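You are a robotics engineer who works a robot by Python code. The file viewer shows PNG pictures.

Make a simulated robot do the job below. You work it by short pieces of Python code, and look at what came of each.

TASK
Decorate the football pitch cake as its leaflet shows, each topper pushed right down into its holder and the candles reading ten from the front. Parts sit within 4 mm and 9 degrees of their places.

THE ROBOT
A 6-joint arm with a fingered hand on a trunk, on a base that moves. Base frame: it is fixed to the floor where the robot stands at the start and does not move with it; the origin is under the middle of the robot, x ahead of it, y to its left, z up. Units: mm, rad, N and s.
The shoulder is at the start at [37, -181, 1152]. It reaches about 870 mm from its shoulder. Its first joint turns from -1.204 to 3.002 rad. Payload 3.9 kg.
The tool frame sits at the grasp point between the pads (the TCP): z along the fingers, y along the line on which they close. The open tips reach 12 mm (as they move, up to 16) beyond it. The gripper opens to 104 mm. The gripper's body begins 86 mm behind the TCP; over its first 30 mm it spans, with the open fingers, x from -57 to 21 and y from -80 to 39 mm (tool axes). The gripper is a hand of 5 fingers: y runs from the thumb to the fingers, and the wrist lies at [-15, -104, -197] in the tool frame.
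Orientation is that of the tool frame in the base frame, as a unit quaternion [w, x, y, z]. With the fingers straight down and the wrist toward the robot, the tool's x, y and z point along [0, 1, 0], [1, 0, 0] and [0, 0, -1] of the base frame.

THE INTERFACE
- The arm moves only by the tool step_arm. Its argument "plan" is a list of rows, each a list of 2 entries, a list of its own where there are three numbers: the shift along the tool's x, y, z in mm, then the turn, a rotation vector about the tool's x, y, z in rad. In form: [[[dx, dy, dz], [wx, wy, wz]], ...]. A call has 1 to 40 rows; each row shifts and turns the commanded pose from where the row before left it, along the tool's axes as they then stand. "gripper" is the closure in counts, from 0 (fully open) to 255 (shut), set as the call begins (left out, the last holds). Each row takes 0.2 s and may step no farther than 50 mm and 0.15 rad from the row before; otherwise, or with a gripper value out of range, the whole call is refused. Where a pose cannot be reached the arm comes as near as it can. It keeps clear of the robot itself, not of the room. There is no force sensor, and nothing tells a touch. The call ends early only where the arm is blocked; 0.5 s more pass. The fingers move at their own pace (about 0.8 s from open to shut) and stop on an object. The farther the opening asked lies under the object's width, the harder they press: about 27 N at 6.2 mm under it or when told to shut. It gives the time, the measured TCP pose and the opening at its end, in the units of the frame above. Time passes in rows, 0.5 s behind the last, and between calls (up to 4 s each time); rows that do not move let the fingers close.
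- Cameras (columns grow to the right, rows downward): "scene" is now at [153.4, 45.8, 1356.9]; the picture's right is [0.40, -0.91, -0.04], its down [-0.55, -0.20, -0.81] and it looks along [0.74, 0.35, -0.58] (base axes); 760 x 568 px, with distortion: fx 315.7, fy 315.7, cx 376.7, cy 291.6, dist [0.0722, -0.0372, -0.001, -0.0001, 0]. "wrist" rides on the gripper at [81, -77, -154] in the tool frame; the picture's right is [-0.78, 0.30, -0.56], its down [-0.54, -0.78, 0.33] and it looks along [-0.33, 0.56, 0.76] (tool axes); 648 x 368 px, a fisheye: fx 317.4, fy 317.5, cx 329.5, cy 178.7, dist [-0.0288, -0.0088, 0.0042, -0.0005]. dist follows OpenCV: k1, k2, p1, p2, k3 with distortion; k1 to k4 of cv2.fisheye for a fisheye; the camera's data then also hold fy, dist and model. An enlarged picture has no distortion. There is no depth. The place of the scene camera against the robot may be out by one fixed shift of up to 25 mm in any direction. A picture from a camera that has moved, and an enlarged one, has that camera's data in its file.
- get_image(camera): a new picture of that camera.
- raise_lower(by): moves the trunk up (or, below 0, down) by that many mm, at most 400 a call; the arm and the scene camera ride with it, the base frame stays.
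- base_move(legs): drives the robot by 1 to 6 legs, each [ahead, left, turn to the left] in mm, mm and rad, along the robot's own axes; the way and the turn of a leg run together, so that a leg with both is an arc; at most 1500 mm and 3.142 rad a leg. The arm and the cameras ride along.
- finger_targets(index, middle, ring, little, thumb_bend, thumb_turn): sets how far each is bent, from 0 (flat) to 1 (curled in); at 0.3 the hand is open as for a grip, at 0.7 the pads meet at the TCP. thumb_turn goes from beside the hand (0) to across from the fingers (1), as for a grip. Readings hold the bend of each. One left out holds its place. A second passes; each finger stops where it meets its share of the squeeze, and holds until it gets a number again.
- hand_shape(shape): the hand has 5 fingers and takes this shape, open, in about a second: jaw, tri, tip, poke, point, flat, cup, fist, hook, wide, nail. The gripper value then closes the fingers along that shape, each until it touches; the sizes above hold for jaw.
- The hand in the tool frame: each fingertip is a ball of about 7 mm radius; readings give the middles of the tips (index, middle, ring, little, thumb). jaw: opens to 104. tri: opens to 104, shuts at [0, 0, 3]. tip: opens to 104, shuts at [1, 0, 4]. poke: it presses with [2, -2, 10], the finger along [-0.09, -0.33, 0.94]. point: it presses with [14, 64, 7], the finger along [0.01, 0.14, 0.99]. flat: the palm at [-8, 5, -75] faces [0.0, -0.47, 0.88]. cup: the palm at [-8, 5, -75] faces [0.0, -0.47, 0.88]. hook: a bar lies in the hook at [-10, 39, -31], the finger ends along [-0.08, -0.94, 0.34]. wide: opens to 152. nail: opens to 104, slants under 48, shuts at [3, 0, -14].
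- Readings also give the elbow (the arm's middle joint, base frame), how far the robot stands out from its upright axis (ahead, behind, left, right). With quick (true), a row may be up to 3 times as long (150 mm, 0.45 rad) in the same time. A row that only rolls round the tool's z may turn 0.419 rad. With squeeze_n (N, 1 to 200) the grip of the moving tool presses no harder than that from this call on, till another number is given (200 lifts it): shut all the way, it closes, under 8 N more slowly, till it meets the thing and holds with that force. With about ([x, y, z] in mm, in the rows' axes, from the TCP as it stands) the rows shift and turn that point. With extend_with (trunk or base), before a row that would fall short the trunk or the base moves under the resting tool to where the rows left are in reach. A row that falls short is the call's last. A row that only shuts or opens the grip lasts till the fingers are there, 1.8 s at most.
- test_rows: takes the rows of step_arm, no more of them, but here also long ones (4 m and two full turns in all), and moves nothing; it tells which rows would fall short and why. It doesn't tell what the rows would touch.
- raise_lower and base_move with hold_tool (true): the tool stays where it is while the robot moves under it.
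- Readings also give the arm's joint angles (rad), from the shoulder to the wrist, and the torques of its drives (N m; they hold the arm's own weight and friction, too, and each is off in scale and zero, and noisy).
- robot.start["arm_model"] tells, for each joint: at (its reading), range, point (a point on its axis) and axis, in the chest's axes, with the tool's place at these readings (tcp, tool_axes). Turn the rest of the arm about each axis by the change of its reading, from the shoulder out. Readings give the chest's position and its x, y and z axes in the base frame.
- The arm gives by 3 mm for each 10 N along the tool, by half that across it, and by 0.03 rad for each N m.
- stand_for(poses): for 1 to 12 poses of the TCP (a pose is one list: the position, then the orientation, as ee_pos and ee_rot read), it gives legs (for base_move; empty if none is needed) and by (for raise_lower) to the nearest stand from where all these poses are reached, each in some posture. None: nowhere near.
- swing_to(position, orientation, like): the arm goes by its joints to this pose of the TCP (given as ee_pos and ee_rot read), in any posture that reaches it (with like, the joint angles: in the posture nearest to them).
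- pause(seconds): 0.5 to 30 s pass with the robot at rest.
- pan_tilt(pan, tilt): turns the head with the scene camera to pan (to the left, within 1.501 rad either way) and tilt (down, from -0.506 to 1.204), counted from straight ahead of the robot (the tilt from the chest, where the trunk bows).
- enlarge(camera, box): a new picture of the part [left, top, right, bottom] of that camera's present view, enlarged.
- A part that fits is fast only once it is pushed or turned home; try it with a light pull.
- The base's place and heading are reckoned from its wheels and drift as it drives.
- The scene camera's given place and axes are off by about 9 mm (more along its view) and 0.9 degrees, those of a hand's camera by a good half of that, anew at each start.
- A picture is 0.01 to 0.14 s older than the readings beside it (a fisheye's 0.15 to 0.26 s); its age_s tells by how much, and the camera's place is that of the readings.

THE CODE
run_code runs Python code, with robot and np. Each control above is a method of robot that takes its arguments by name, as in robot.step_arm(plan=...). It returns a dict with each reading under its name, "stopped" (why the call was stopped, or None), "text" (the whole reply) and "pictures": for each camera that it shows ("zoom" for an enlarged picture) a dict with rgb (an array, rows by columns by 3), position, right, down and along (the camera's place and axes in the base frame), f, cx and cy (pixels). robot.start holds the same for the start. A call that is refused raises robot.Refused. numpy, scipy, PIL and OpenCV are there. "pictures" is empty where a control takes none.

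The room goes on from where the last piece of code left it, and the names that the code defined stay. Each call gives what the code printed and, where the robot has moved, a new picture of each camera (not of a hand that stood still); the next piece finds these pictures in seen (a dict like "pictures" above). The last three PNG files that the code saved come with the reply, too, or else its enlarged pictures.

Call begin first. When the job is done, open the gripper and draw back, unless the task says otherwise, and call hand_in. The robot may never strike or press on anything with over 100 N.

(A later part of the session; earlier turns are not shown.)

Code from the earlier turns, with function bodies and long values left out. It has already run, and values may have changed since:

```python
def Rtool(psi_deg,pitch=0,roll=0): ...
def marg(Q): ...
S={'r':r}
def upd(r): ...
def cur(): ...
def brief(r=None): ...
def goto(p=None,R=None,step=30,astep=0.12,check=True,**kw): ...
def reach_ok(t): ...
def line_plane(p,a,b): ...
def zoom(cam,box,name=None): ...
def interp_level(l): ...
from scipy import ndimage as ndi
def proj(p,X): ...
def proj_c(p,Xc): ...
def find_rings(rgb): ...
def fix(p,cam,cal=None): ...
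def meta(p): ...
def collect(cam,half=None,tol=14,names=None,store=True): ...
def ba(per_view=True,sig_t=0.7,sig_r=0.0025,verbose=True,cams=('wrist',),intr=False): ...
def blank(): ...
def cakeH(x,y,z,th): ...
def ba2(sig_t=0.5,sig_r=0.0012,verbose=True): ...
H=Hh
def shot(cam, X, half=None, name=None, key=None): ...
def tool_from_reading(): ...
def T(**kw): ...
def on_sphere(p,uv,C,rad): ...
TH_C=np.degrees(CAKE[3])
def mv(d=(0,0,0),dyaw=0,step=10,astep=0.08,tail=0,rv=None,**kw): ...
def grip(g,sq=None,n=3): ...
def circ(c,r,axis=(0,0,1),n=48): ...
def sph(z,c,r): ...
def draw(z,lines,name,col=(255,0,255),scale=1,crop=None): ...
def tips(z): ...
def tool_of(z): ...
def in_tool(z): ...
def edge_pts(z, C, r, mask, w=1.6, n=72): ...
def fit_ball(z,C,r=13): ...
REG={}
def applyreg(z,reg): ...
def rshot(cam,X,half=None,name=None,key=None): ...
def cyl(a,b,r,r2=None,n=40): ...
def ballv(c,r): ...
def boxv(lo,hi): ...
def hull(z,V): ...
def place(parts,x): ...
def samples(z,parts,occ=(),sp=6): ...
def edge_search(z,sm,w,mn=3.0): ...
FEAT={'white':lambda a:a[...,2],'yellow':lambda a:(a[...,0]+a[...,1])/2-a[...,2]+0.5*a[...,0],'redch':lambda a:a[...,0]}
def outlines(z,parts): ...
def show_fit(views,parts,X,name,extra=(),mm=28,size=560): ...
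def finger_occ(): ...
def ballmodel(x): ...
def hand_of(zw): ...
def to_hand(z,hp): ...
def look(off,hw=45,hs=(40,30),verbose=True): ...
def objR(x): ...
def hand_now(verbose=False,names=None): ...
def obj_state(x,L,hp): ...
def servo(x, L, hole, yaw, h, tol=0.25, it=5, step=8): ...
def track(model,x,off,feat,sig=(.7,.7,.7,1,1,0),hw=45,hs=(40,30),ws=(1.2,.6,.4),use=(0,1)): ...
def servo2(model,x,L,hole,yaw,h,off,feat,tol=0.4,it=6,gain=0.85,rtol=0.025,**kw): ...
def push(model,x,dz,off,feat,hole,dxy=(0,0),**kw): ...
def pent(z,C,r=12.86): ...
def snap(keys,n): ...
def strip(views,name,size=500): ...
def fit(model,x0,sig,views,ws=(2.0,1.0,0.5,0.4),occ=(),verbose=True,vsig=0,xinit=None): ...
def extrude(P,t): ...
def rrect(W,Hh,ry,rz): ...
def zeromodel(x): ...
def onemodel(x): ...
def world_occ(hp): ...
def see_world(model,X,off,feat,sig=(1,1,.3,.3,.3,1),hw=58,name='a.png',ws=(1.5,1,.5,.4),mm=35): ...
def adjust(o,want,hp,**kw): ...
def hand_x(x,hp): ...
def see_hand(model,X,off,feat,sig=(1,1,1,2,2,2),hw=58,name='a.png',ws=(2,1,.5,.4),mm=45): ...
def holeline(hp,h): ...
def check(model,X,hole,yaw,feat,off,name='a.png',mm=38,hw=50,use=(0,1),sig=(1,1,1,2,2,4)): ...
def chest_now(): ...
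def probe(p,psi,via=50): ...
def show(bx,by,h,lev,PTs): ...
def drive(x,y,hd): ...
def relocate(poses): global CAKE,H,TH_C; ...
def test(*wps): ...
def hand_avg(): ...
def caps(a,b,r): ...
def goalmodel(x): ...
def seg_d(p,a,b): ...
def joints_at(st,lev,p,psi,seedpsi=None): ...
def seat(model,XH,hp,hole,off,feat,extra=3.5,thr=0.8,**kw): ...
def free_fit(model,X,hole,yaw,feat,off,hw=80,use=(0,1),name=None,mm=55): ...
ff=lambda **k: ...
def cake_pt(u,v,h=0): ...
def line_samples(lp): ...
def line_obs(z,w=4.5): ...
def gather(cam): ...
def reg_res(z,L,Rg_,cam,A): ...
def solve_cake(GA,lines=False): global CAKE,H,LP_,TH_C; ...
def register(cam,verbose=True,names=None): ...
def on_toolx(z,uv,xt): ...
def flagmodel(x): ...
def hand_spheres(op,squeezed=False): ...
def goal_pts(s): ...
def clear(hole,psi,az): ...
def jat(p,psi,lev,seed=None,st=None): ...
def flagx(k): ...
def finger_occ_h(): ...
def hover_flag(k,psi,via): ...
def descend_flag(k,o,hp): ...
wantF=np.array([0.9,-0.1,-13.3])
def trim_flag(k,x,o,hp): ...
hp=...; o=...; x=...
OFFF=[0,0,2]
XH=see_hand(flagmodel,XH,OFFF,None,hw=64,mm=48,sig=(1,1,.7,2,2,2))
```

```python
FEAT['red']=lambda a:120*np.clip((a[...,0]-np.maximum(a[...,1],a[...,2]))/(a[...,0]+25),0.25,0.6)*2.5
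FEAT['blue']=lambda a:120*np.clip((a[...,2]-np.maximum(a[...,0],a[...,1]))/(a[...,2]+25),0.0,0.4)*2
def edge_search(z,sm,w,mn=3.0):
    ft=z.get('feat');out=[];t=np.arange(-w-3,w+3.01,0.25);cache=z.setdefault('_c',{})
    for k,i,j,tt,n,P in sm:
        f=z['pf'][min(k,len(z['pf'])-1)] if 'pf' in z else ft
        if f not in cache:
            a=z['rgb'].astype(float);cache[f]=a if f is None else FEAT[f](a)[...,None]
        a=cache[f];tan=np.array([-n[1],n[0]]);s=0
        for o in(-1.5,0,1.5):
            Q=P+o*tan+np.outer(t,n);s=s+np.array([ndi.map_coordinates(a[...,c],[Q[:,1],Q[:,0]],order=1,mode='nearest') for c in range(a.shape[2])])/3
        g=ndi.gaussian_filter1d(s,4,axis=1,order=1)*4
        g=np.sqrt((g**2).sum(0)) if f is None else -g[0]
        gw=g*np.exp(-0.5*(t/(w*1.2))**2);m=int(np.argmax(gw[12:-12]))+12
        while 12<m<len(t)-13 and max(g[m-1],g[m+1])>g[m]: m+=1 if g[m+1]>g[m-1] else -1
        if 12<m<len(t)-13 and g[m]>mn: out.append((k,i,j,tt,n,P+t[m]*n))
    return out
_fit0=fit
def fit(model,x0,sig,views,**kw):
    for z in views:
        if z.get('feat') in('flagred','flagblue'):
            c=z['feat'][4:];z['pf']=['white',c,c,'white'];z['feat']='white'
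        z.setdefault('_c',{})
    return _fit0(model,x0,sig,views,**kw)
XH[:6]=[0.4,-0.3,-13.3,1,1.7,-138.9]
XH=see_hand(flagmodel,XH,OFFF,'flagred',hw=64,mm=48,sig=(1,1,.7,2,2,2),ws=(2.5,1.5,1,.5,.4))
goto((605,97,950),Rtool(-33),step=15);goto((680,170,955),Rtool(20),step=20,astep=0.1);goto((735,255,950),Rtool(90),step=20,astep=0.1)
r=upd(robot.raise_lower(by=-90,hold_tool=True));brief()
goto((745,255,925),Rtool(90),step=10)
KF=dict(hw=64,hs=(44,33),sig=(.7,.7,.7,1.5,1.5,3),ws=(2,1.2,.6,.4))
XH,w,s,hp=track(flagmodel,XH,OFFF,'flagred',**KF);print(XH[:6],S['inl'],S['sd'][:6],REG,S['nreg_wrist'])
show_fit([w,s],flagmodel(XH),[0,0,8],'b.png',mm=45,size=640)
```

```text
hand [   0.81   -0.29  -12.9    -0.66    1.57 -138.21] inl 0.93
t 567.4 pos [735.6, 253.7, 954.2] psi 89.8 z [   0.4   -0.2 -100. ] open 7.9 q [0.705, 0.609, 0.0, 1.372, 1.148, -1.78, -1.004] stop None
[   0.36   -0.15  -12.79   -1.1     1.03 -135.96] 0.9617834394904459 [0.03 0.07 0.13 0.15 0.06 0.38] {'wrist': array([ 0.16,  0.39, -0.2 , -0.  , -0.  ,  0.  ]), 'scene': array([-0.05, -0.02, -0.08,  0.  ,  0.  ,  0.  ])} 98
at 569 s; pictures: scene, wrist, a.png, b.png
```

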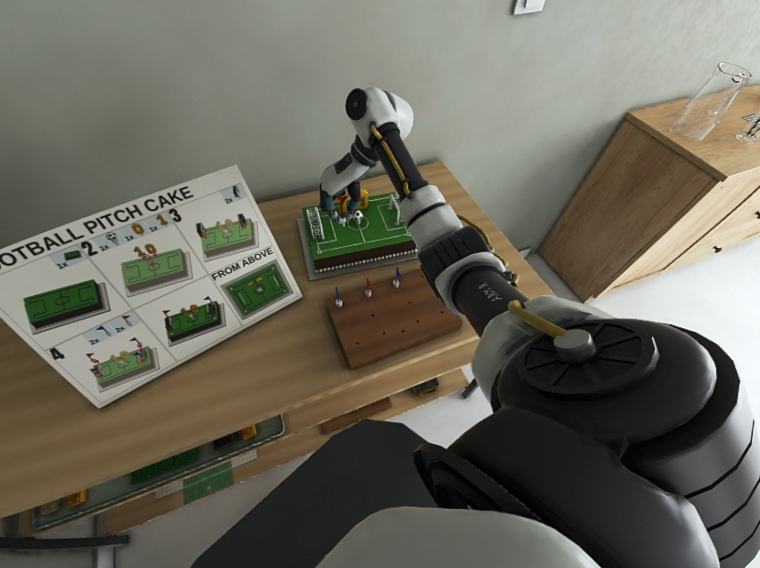

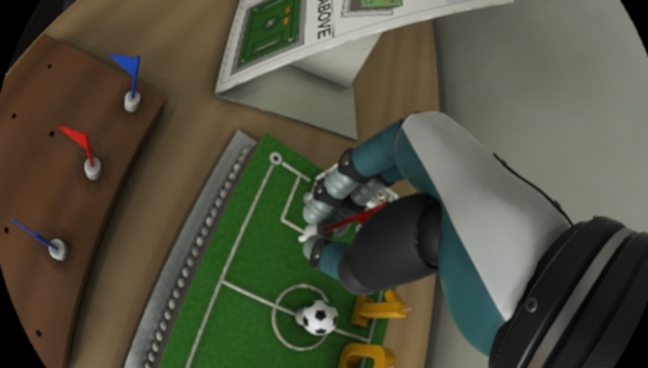

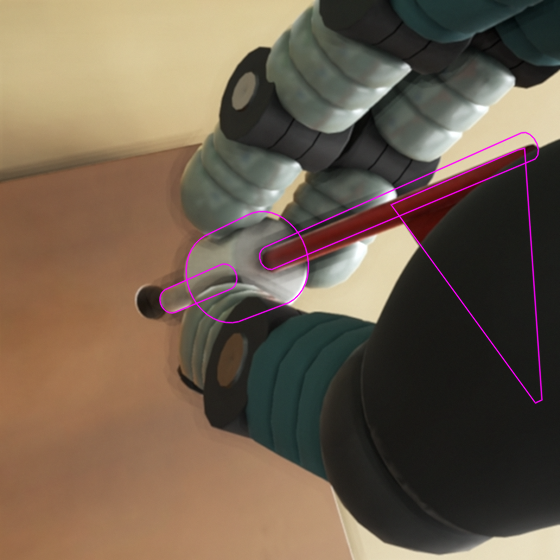

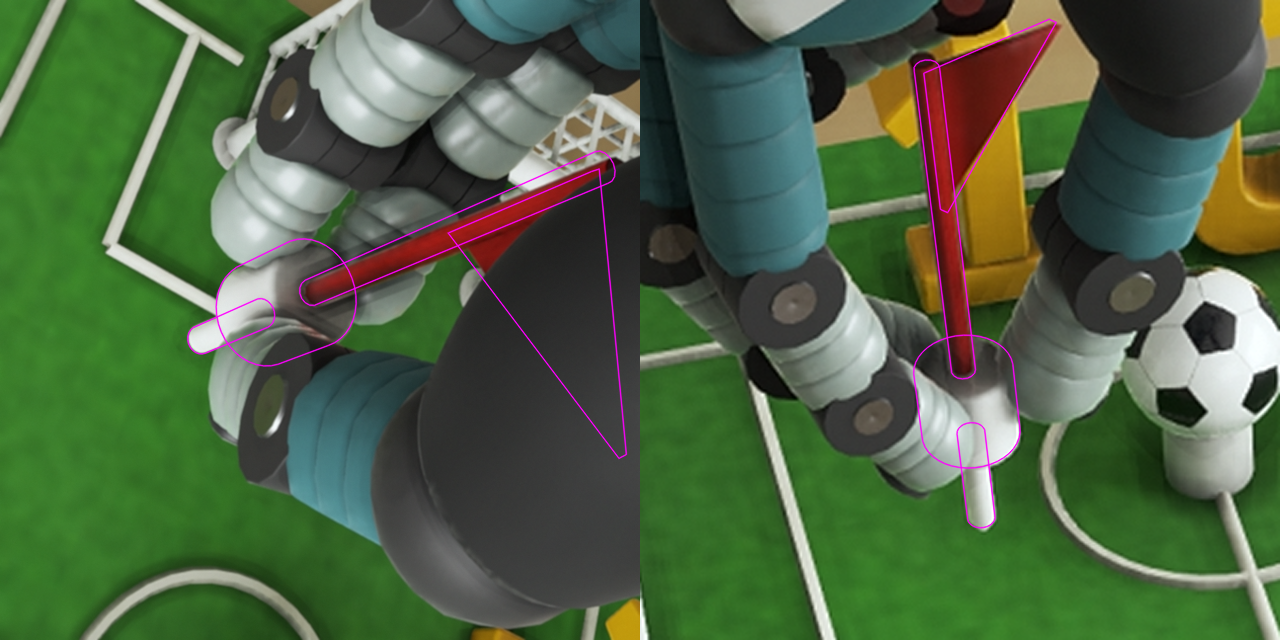

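```python
_samples0=samples
def samples(z,parts,occ=(),sp=6):
    if 'pf' not in z or len(occ)==0:return _samples0(z,parts,occ,sp)
    a=[e for e in _samples0(z,parts,occ,sp) if e[0] in(0,3)]
    return a+[e for e in _samples0(z,parts,occ[-3:],sp) if e[0] in(1,2)]
XH,w,s,hp=track(flagmodel,XH,OFFF,'flagred',**KF);print(XH[:6],S['inl'],S['sd'][:6])
show_fit([w,s],flagmodel(XH),[0,0,8],'a.png',mm=45,size=640)
psiP=TH_C-90-XH[5];print(psiP,clear(H['BL'],psiP,TH_C-90))
goto((760,270,960),Rtool(60),step=15,astep=0.1)
test((H['BL']+[0,0,100],psiP,6),(H['BL']+[0,0,8],psiP,6))
goto(H['BL']+[0,0,100],Rtool(psiP),step=15,astep=0.1);upd(robot.pause(seconds=0.5))
goto(H['BL']+[0,0,55],Rtool(psiP),step=8);brief()
KF['sig']=(.7,.7,.7,1.5,1.5,1)
XH,w,s,hp=track(flagmodel,XH,OFFF,'flagred',**KF);print(XH[:6],S['inl'],S['sd'][:6],REG,S['nreg_wrist'],S['nreg_scene'])
show_fit([w,s],flagmodel(XH),[0,0,-2],'b.png',mm=48,size=640,extra=[holeline(hp,H['BL'])])
```

```text
[   0.33   -0.35  -13.1     0.2     0.98 -136.74] 0.926605504587156 [0.03 0.04 0.09 0.06 0.05 0.39]
48.1680823111582 (np.float64(5.9), np.float64(4.0))
every row is in reach
t 575.7 pos [855.9, 326.4, 910.8] psi 48.2 z [  -0.6    0.2 -100. ] open 7.9 q [0.991, 0.325, 0.0, 0.798, 0.555, -1.246, -0.62] stop None
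[   0.63   -0.64  -12.94    0.43    1.28 -135.96] 0.9672897196261683 [0.12 0.12 0.22 0.09 0.09 0.9 ] {'wrist': array([-0.18, -0.42,  0.26, -0.  ,  0.  , -0.  ]), 'scene': array([-0.05, -0.02, -0.13,  0.  ,  0.  ,  0.  ])} 51 55
at 576 s; pictures: scene, wrist, a.png, b.png
```

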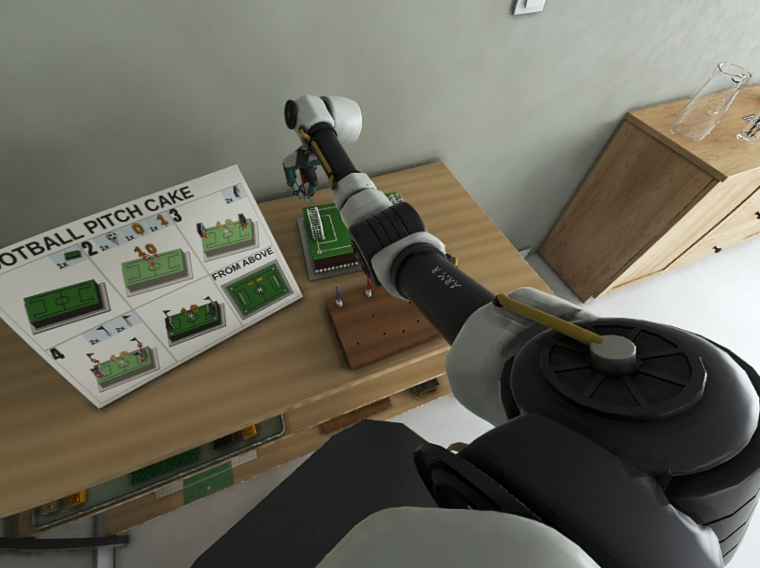

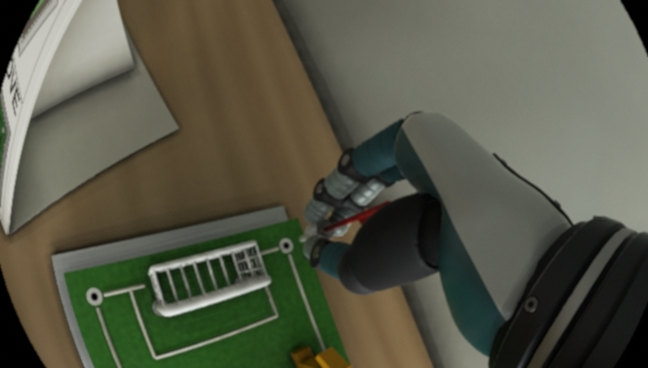

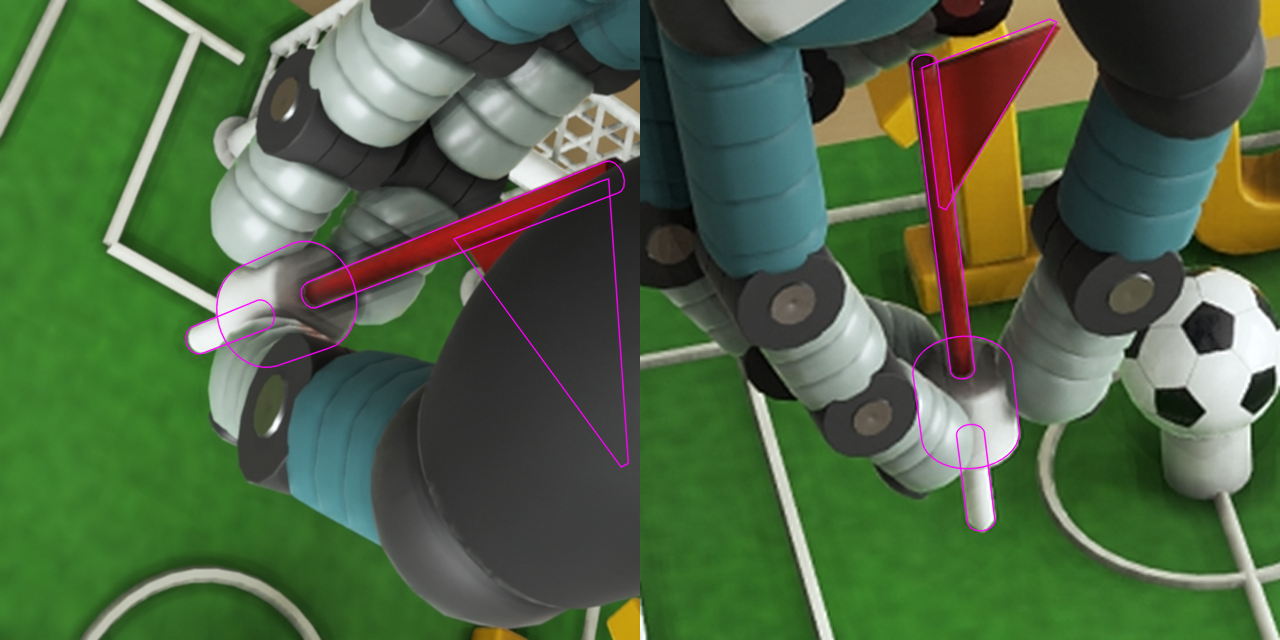

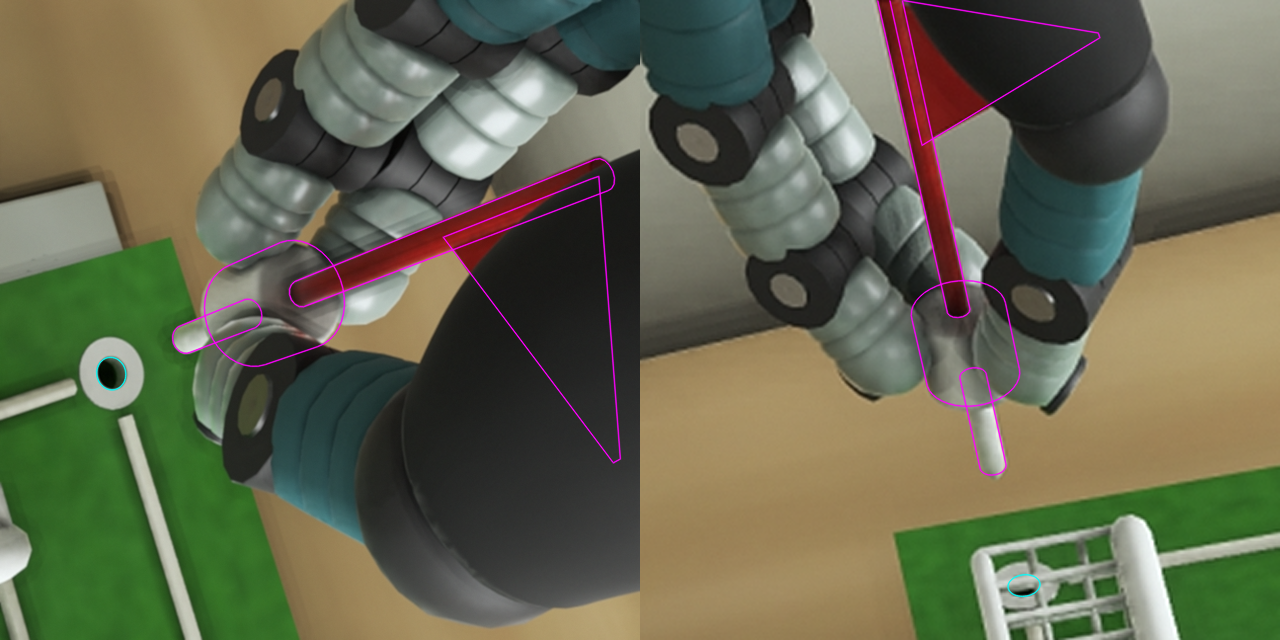

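```python
import inspect
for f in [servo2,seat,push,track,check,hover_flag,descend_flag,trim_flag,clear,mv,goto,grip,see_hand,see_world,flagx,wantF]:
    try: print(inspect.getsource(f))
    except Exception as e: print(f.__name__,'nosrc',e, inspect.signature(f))
print(cur())
```

```text
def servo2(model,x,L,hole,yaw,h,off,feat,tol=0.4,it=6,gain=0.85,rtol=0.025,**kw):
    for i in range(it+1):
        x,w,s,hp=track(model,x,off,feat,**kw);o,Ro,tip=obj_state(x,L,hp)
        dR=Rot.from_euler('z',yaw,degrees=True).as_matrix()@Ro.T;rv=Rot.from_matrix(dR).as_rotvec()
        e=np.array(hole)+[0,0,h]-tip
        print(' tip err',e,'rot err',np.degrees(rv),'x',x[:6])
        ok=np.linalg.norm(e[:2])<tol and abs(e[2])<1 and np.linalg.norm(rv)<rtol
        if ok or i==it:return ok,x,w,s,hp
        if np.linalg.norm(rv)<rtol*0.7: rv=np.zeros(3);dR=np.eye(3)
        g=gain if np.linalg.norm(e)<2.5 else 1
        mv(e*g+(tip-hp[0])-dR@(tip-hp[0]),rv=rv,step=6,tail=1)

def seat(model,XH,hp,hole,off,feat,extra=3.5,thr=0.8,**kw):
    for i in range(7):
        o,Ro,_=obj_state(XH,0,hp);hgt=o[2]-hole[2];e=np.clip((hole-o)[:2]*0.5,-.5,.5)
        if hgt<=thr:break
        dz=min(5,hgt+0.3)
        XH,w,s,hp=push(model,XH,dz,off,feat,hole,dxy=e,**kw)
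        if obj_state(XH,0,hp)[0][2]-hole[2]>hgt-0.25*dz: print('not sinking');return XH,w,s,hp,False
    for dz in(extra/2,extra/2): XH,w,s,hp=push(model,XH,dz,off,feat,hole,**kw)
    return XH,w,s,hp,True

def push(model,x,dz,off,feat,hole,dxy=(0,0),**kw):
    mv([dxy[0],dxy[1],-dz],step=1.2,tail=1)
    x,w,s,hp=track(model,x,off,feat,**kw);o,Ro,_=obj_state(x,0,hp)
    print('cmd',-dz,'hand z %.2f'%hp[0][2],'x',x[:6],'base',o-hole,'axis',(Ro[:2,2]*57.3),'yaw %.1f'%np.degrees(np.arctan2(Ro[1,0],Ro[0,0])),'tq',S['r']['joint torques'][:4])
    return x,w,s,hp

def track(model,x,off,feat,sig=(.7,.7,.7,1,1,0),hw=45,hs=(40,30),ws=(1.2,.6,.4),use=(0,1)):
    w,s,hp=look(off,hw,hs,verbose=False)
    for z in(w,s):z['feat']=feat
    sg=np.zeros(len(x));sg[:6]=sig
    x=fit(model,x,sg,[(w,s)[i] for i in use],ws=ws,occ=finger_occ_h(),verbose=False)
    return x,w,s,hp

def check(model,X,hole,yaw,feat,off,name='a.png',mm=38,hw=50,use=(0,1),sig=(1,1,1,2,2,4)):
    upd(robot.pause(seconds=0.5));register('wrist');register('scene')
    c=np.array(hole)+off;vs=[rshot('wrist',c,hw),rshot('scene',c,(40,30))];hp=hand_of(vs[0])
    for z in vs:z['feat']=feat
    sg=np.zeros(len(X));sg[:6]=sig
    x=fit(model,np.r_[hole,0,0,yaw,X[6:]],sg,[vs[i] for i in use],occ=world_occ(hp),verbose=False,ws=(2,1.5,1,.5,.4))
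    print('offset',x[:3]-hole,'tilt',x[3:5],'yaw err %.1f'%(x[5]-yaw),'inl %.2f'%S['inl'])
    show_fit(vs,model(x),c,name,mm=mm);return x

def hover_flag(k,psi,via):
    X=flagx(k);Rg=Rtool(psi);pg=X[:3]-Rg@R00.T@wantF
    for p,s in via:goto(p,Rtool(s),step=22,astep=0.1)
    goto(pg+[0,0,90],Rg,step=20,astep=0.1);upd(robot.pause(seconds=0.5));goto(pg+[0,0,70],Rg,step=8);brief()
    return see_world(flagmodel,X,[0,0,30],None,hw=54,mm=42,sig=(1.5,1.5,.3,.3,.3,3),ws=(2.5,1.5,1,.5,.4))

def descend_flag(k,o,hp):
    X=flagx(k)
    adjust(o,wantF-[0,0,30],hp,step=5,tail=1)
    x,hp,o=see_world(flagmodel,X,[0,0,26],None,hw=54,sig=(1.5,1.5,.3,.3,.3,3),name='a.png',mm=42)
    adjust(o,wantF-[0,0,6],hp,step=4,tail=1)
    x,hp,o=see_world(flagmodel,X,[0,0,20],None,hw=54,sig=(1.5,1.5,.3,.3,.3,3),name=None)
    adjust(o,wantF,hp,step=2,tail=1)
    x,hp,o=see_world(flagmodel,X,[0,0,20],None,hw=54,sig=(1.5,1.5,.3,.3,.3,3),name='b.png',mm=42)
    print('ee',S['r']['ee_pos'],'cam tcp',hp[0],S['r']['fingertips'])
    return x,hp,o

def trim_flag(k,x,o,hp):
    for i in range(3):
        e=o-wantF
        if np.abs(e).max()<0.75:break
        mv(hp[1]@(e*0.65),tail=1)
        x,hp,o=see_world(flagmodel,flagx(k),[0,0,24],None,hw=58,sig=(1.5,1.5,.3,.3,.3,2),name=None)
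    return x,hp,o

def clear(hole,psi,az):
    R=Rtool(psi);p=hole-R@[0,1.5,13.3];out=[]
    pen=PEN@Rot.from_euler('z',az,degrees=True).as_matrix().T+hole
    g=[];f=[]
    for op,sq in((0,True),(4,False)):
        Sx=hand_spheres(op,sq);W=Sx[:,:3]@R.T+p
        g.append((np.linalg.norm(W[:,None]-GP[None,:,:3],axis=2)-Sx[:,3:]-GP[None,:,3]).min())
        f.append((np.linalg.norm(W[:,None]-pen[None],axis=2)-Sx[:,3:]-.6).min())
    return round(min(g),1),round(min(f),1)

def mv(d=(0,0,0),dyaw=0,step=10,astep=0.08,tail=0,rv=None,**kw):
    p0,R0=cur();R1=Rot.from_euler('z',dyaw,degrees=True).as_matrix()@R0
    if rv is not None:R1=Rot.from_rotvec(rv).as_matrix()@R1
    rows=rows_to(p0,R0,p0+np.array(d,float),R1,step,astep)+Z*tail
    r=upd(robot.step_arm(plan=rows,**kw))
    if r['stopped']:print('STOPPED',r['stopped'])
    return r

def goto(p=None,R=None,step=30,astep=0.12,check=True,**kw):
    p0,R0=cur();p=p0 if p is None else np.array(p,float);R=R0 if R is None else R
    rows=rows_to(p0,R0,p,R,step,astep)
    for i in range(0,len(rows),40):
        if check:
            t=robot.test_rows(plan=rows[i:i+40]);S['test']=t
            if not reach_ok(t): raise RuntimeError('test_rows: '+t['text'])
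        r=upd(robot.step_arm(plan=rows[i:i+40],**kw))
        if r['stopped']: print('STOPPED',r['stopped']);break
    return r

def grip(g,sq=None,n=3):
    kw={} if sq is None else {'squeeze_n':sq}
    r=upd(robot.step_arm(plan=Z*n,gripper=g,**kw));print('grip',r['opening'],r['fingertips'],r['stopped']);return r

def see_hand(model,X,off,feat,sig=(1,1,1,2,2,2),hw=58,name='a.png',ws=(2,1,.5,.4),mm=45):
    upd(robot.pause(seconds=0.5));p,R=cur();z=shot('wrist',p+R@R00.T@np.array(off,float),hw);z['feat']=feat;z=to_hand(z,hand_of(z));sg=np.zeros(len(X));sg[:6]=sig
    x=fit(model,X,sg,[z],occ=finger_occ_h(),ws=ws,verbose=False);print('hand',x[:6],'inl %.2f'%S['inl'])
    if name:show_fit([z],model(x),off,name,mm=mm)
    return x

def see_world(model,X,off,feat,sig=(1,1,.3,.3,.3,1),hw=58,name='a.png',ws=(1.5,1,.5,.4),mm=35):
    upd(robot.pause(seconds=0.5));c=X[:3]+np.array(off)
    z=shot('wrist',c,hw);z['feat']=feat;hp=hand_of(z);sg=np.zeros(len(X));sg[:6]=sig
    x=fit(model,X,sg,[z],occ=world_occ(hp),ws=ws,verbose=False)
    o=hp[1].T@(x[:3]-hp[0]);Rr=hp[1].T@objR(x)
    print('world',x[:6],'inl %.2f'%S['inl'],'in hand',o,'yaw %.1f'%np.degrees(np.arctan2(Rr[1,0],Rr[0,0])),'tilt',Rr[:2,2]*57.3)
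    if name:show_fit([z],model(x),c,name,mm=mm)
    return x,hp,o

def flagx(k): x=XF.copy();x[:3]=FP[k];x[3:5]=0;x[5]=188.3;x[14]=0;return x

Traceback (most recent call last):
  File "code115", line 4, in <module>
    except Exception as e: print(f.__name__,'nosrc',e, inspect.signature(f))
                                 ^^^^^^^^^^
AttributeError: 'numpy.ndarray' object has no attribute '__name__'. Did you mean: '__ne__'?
at 576 s; pictures: none, as the robot has not moved
```

```python
print(wantF,XH,cur()[0])
ok,XH,w,s,hp=servo2(flagmodel,XH,17.6,H['BL'],TH_C-90,6,OFFF,'flagred',tol=1.2,it=2,rtol=0.035,**KF)
print(ok)
```

```text
[  0.9  -0.1 -13.3] [   0.63   -0.64  -12.94    0.43    1.28 -135.96    7.01   12.05    1.7    65.98   41.39   64.93   53.67   28.01   17.  ] [856.  326.5 910.3]
 tip err [  0.16  -1.09 -17.67] rot err [ 0.56 -1.46 -1.32] x [   0.74   -0.75  -13.18    0.47    1.34 -135.41]
 tip err [0.18 0.41 0.29] rot err [-0.15 -0.48  0.21] x [   1.1    -1.2   -13.91    0.64    1.59 -135.62]
True
at 578 s; pictures: scene, wrist, 4260_zoom.png, 4262_zoom.png, 4264_zoom.png
```

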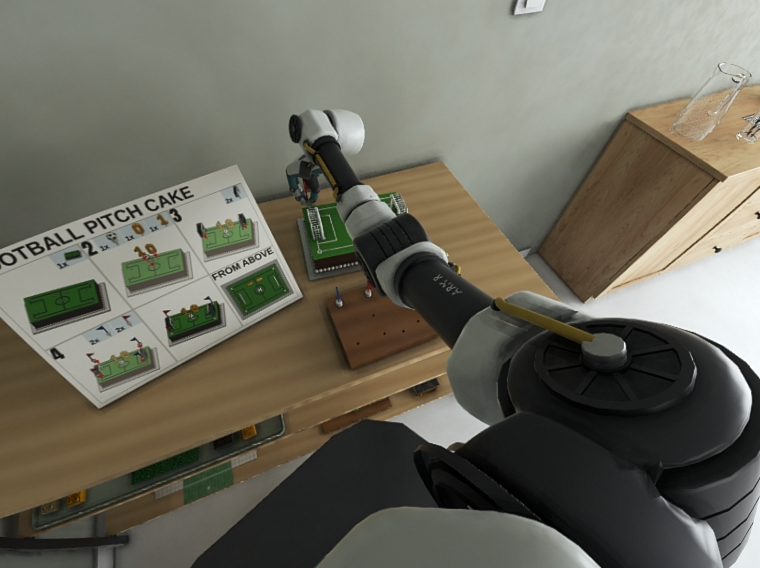

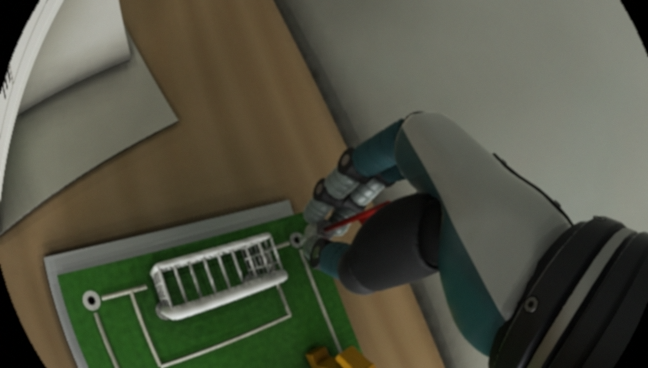

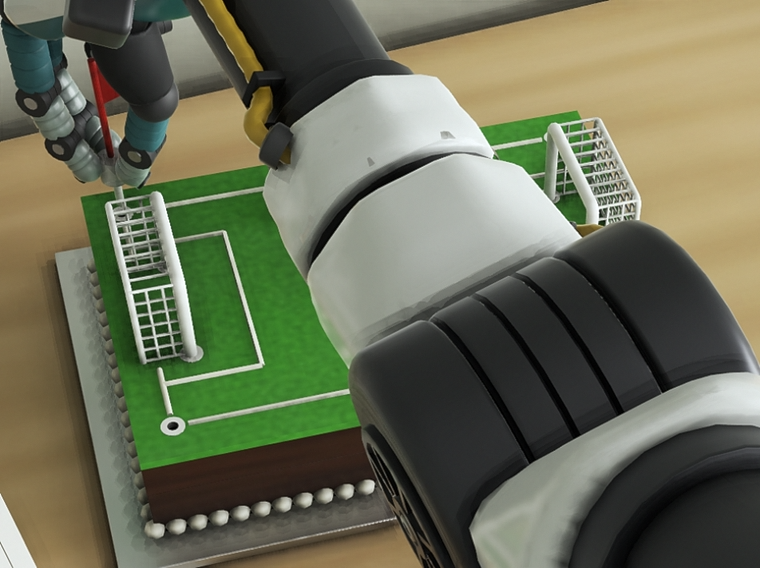

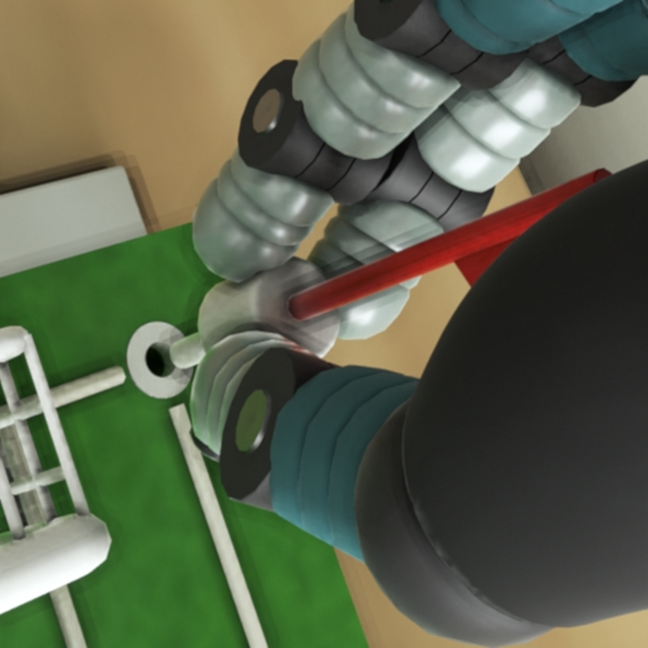

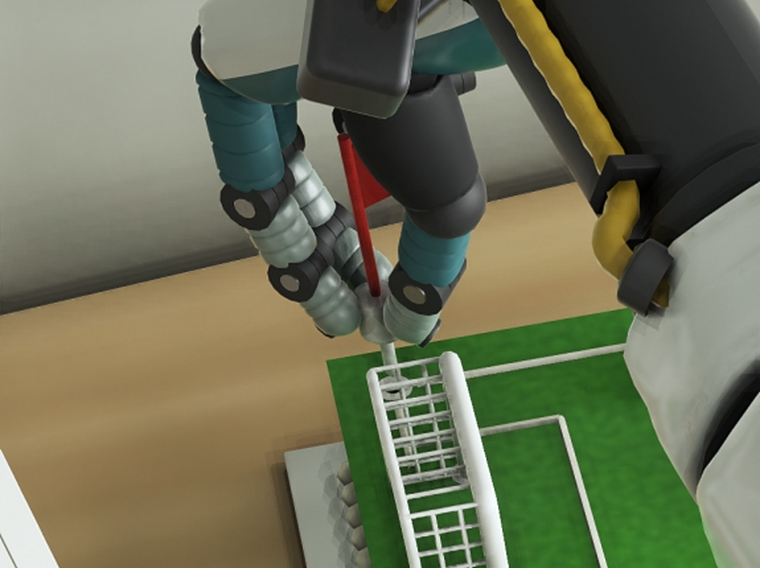

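```python
XH0=XH.copy();XH0[:6]=[0.63,-0.64,-12.94,0.43,1.28,-135.8]
hh=hp[1].T@(H['BL']-hp[0]);print('hole in hand',hh)
a=np.linspace(0,2*np.pi,40)
ring=[np.c_[r*np.cos(a),r*np.sin(a),0*a]+hh for r in(2.5,6)]
show_fit([w,s],flagmodel(XH),[0,0,-20],'a.png',mm=24)
show_fit([w,s],flagmodel(XH0),[0,0,-20],'b.png',mm=24)
```

```text
hole in hand [  0.89  -0.83 -37.22]
at 578 s; pictures: a.png, b.png
```

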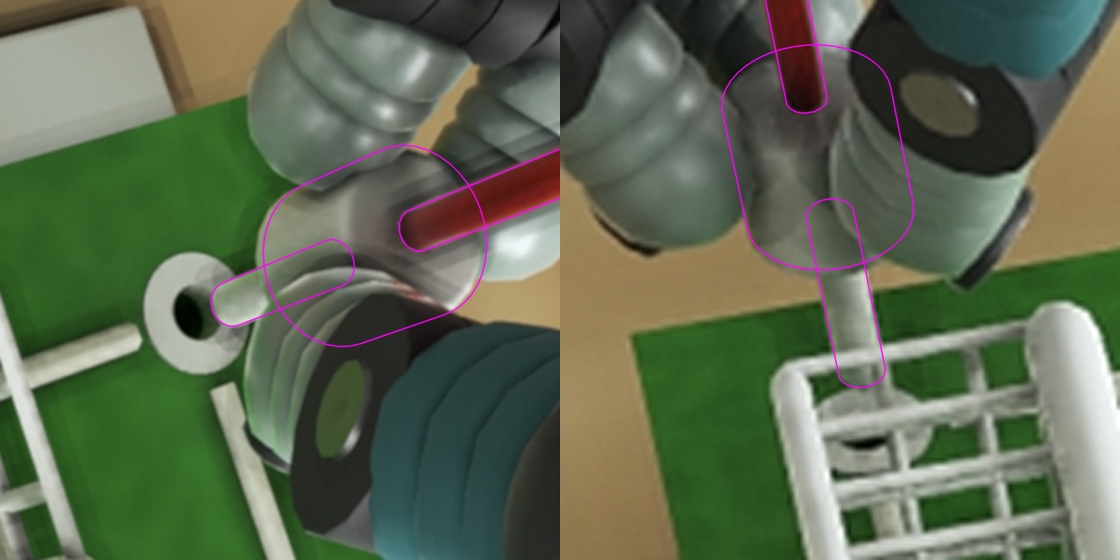

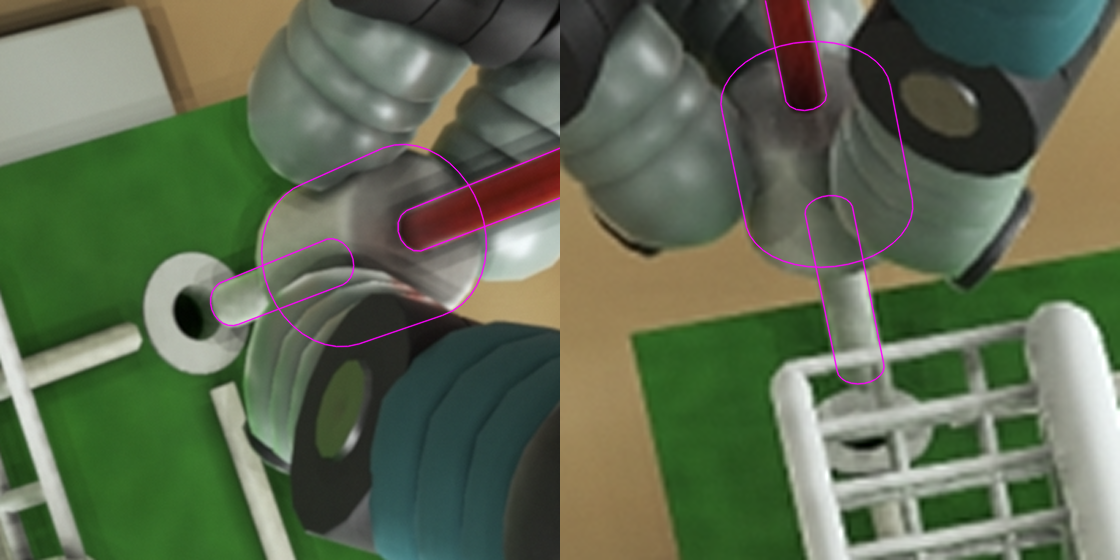

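```python
XH=XH0.copy();XH[2]=-13.1
KZ=dict(hw=64,hs=(44,33),sig=(.7,.7,.03,1.5,1.5,1),ws=(2,1.2,.6,.4))
ok,XH,w,s,hp=servo2(flagmodel,XH,17.6,H['BL'],TH_C-90,1.8,OFFF,'flagred',tol=0.5,it=8,gain=0.6,rtol=0.05,**KZ)
print(ok)
show_fit([w,s],flagmodel(XH),[0,0,-22],'a.png',mm=20,extra=[holeline(hp,H['BL'])])
```

```text
tip err [ 0.65  0.48 -4.78] rot err [-0.19 -0.26  0.8 ] x [   0.73   -0.76  -13.11    0.5     1.4  -136.21]
 tip err [ 0.12 -0.34  0.59] rot err [-0.22 -0.3   1.32] x [   0.74   -0.7   -13.12    0.53    1.42 -136.7 ]
True
at 580 s; pictures: scene, wrist, a.png
```

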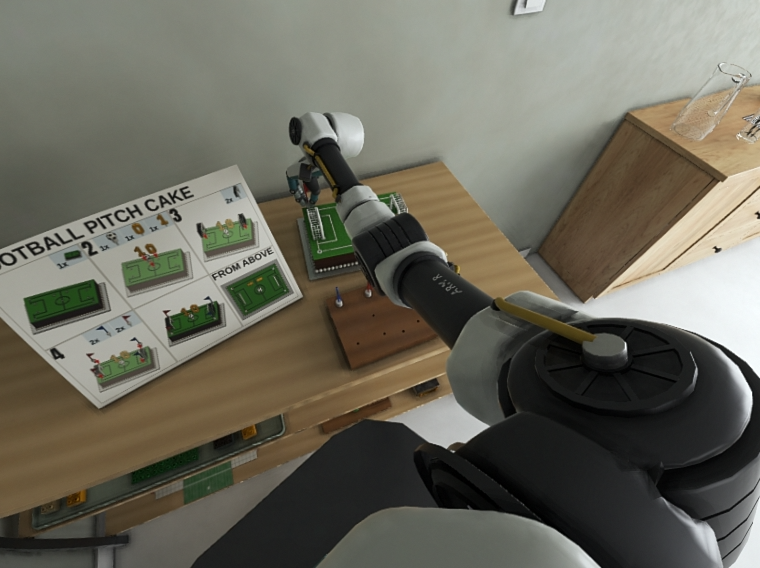

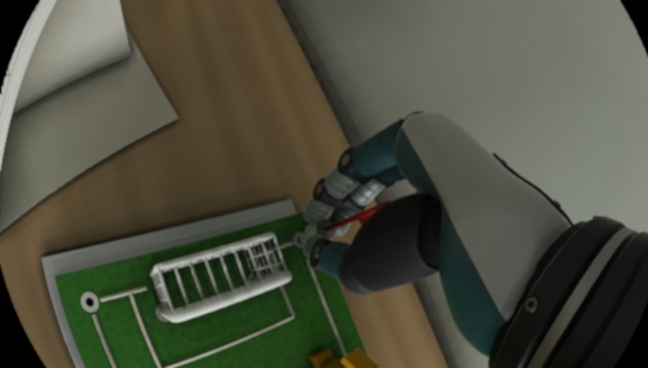

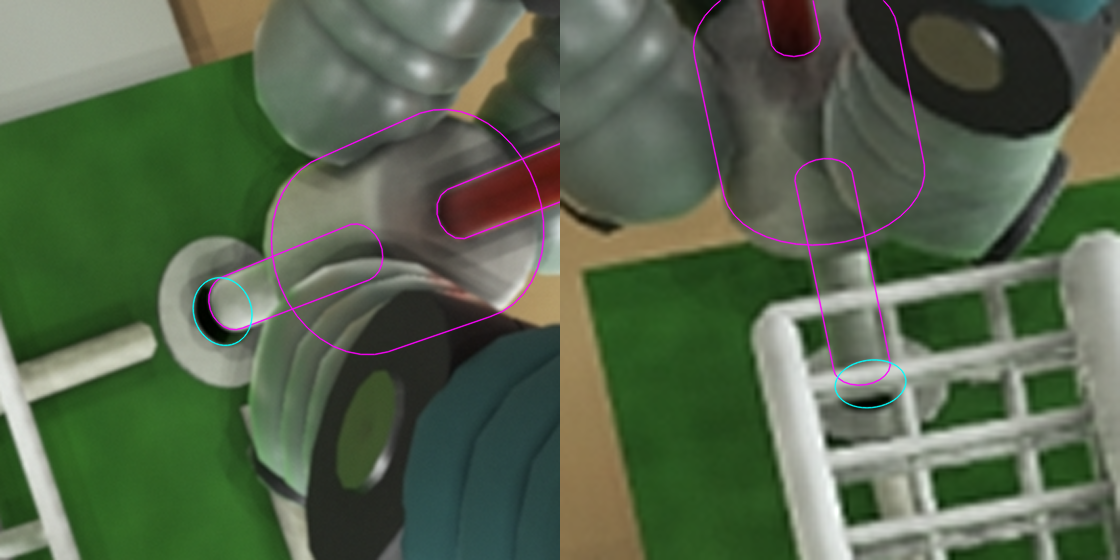

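```python
mv([0,0,-6],step=1.5,tail=1);XH[14]=0
XH,w,s,hp=track(flagmodel,XH,OFFF,'flagred',**KF);o,Ro,tip=obj_state(XH,17.6,hp);print(XH[:6],'tip',tip-H['BL'],'axis',Ro[:2,2]*57.3)
show_fit([w,s],flagmodel(XH),[0,0,-16],'a.png',mm=24,extra=[holeline(hp,H['BL'])])
```

```text
[   1.13   -1.32  -15.46    1.37    3.15 -136.34] tip [ 1.26  0.88 -6.61] axis [2.03 0.43]
at 581 s; pictures: scene, wrist, a.png
```

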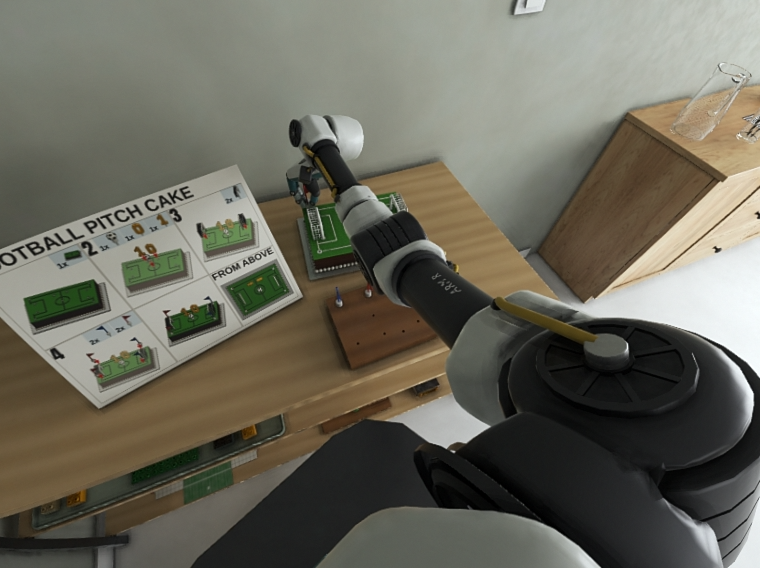

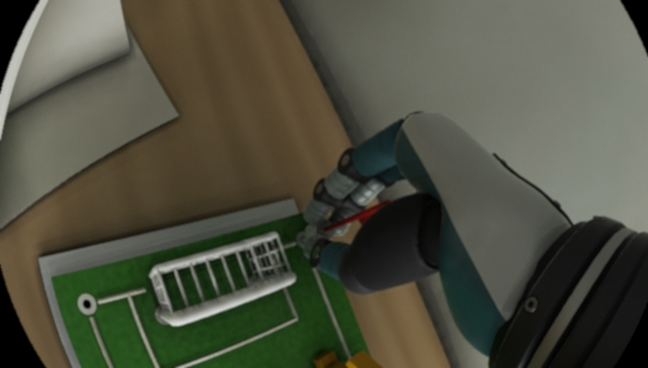

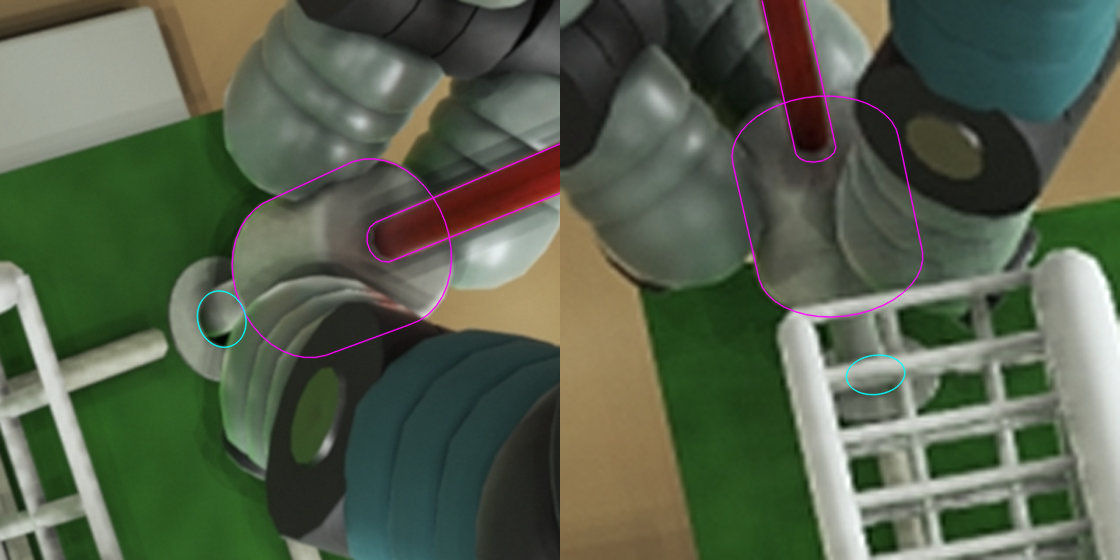

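```python
Xt=XH.copy();Xt[:6]=[0.74,-0.7,-13.1,0.53,1.42,-136.3];Xt[14]=9
Xt,w,s,hp=track(flagmodel,Xt,OFFF,'flagred',**KZ);o,Ro,tip=obj_state(Xt,17.6,hp);print(Xt[:6],'base',o-H['BL'],'tip',tip-H['BL'],'axis',Ro[:2,2]*57.3)
show_fit([w,s],flagmodel(Xt),[0,0,5],'a.png',mm=40,extra=[holeline(hp,H['BL'])])
show_fit([w,s],flagmodel(Xt),[0,0,-18],'b.png',mm=14,extra=[holeline(hp,H['BL'])])
```

```text
[   0.33   -0.38  -13.11    0.57    2.18 -136.6 ] base [ 0.54  1.04 13.23] tip [ 0.3   0.95 -4.37] axis [0.78 0.28]
at 582 s; pictures: scene, wrist, a.png, b.png
```

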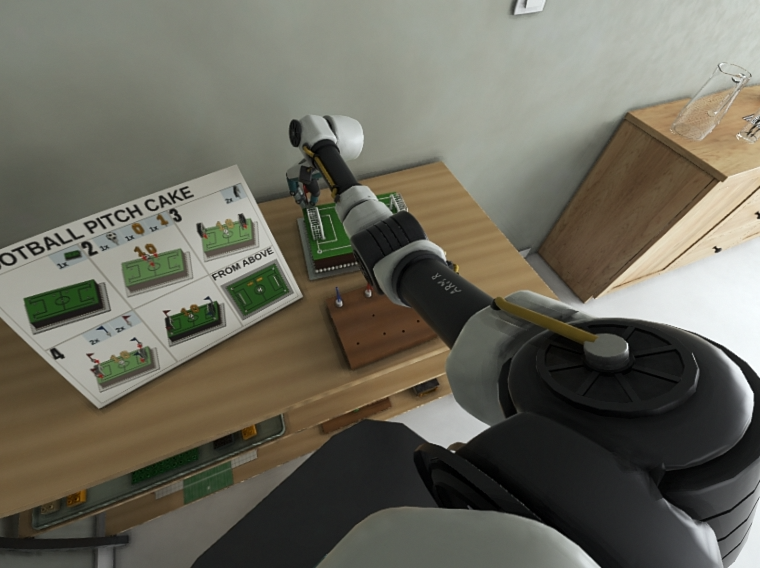

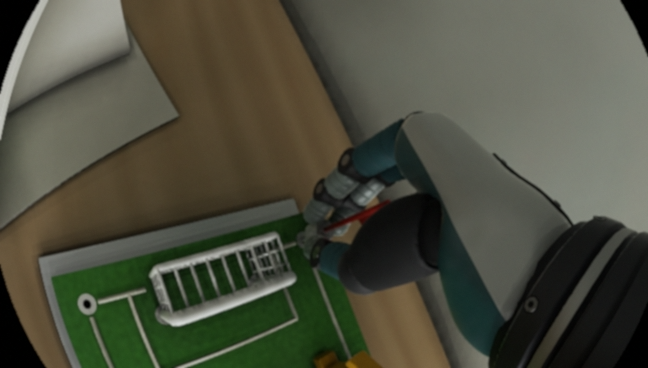

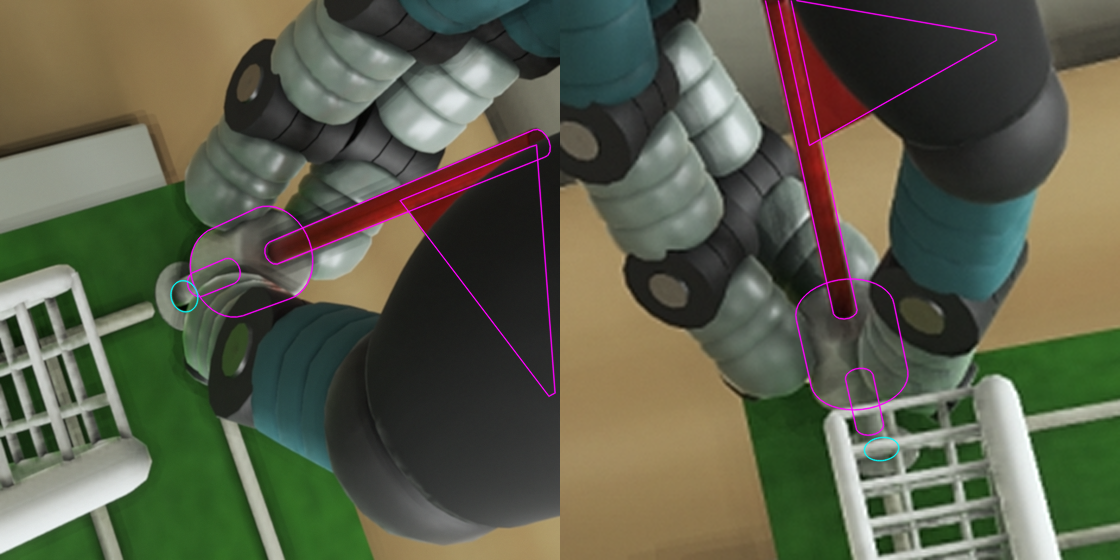

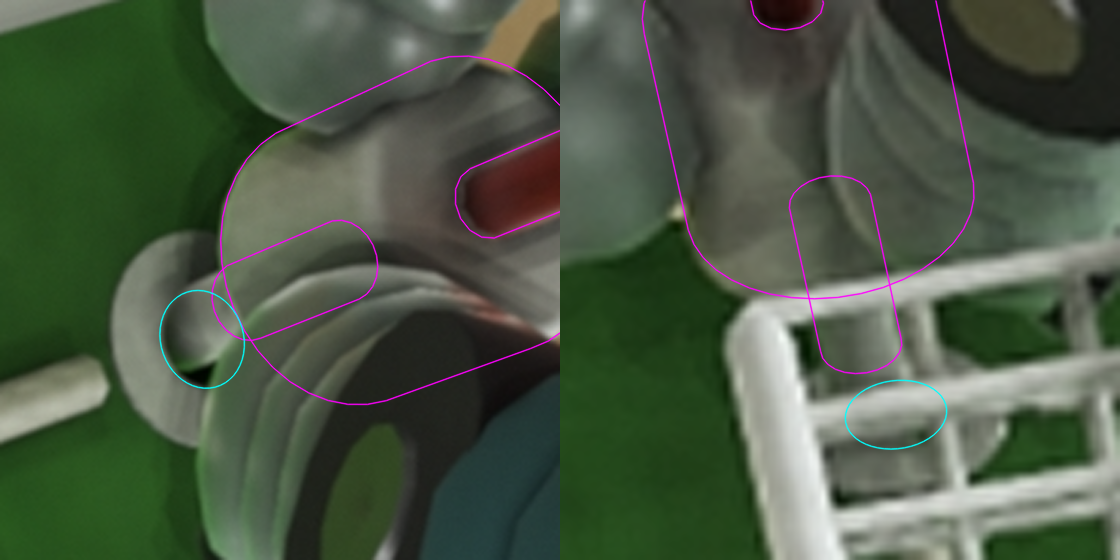

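```python
XH=Xt.copy();XH[14]=0
for i in range(4):
    o,Ro,_=obj_state(XH,0,hp);hgt=o[2]-H['BL'][2];e=np.clip((H['BL']-o)[:2]*0.6,-.6,.6)
    if hgt<0.8:break
    XH,w,s,hp=push(flagmodel,XH,min(4.5,hgt+0.3),OFFF,'flagred',H['BL'],dxy=e,**KZ)
    if np.linalg.norm(XH[:2]-Xt[:2])>1.5 or np.abs(XH[3:5]).max()>5: print('shifted');break
show_fit([w,s],flagmodel(XH),[0,0,5],'a.png',mm=40,extra=[holeline(hp,H['BL'])])
```

```text
cmd -4.5 hand z 877.33 x [   0.07   -0.18  -13.12    2.87    2.4  -136.91] base [-0.34 -0.59  8.13] axis [ 2.7  -1.06] yaw -90.1 tq [19.42, 3.08, -1.12, 7.93]
cmd -4.5 hand z 873.32 x [  -0.13    0.1   -13.12    4.09    3.39 -137.64] base [0.62 0.16 4.1 ] axis [ 4.28 -1.22] yaw -90.8 tq [19.84, 2.72, -1.17, 8.01]
cmd -4.399881865998213 hand z 869.75 x [   0.03   -0.12  -13.12    3.56    2.74 -137.96] base [ 0.45 -0.45  0.54] axis [ 3.38 -1.17] yaw -91.2 tq [19.33, 3.51, -1.19, 8.11]
at 587 s; pictures: scene, wrist, a.png
```

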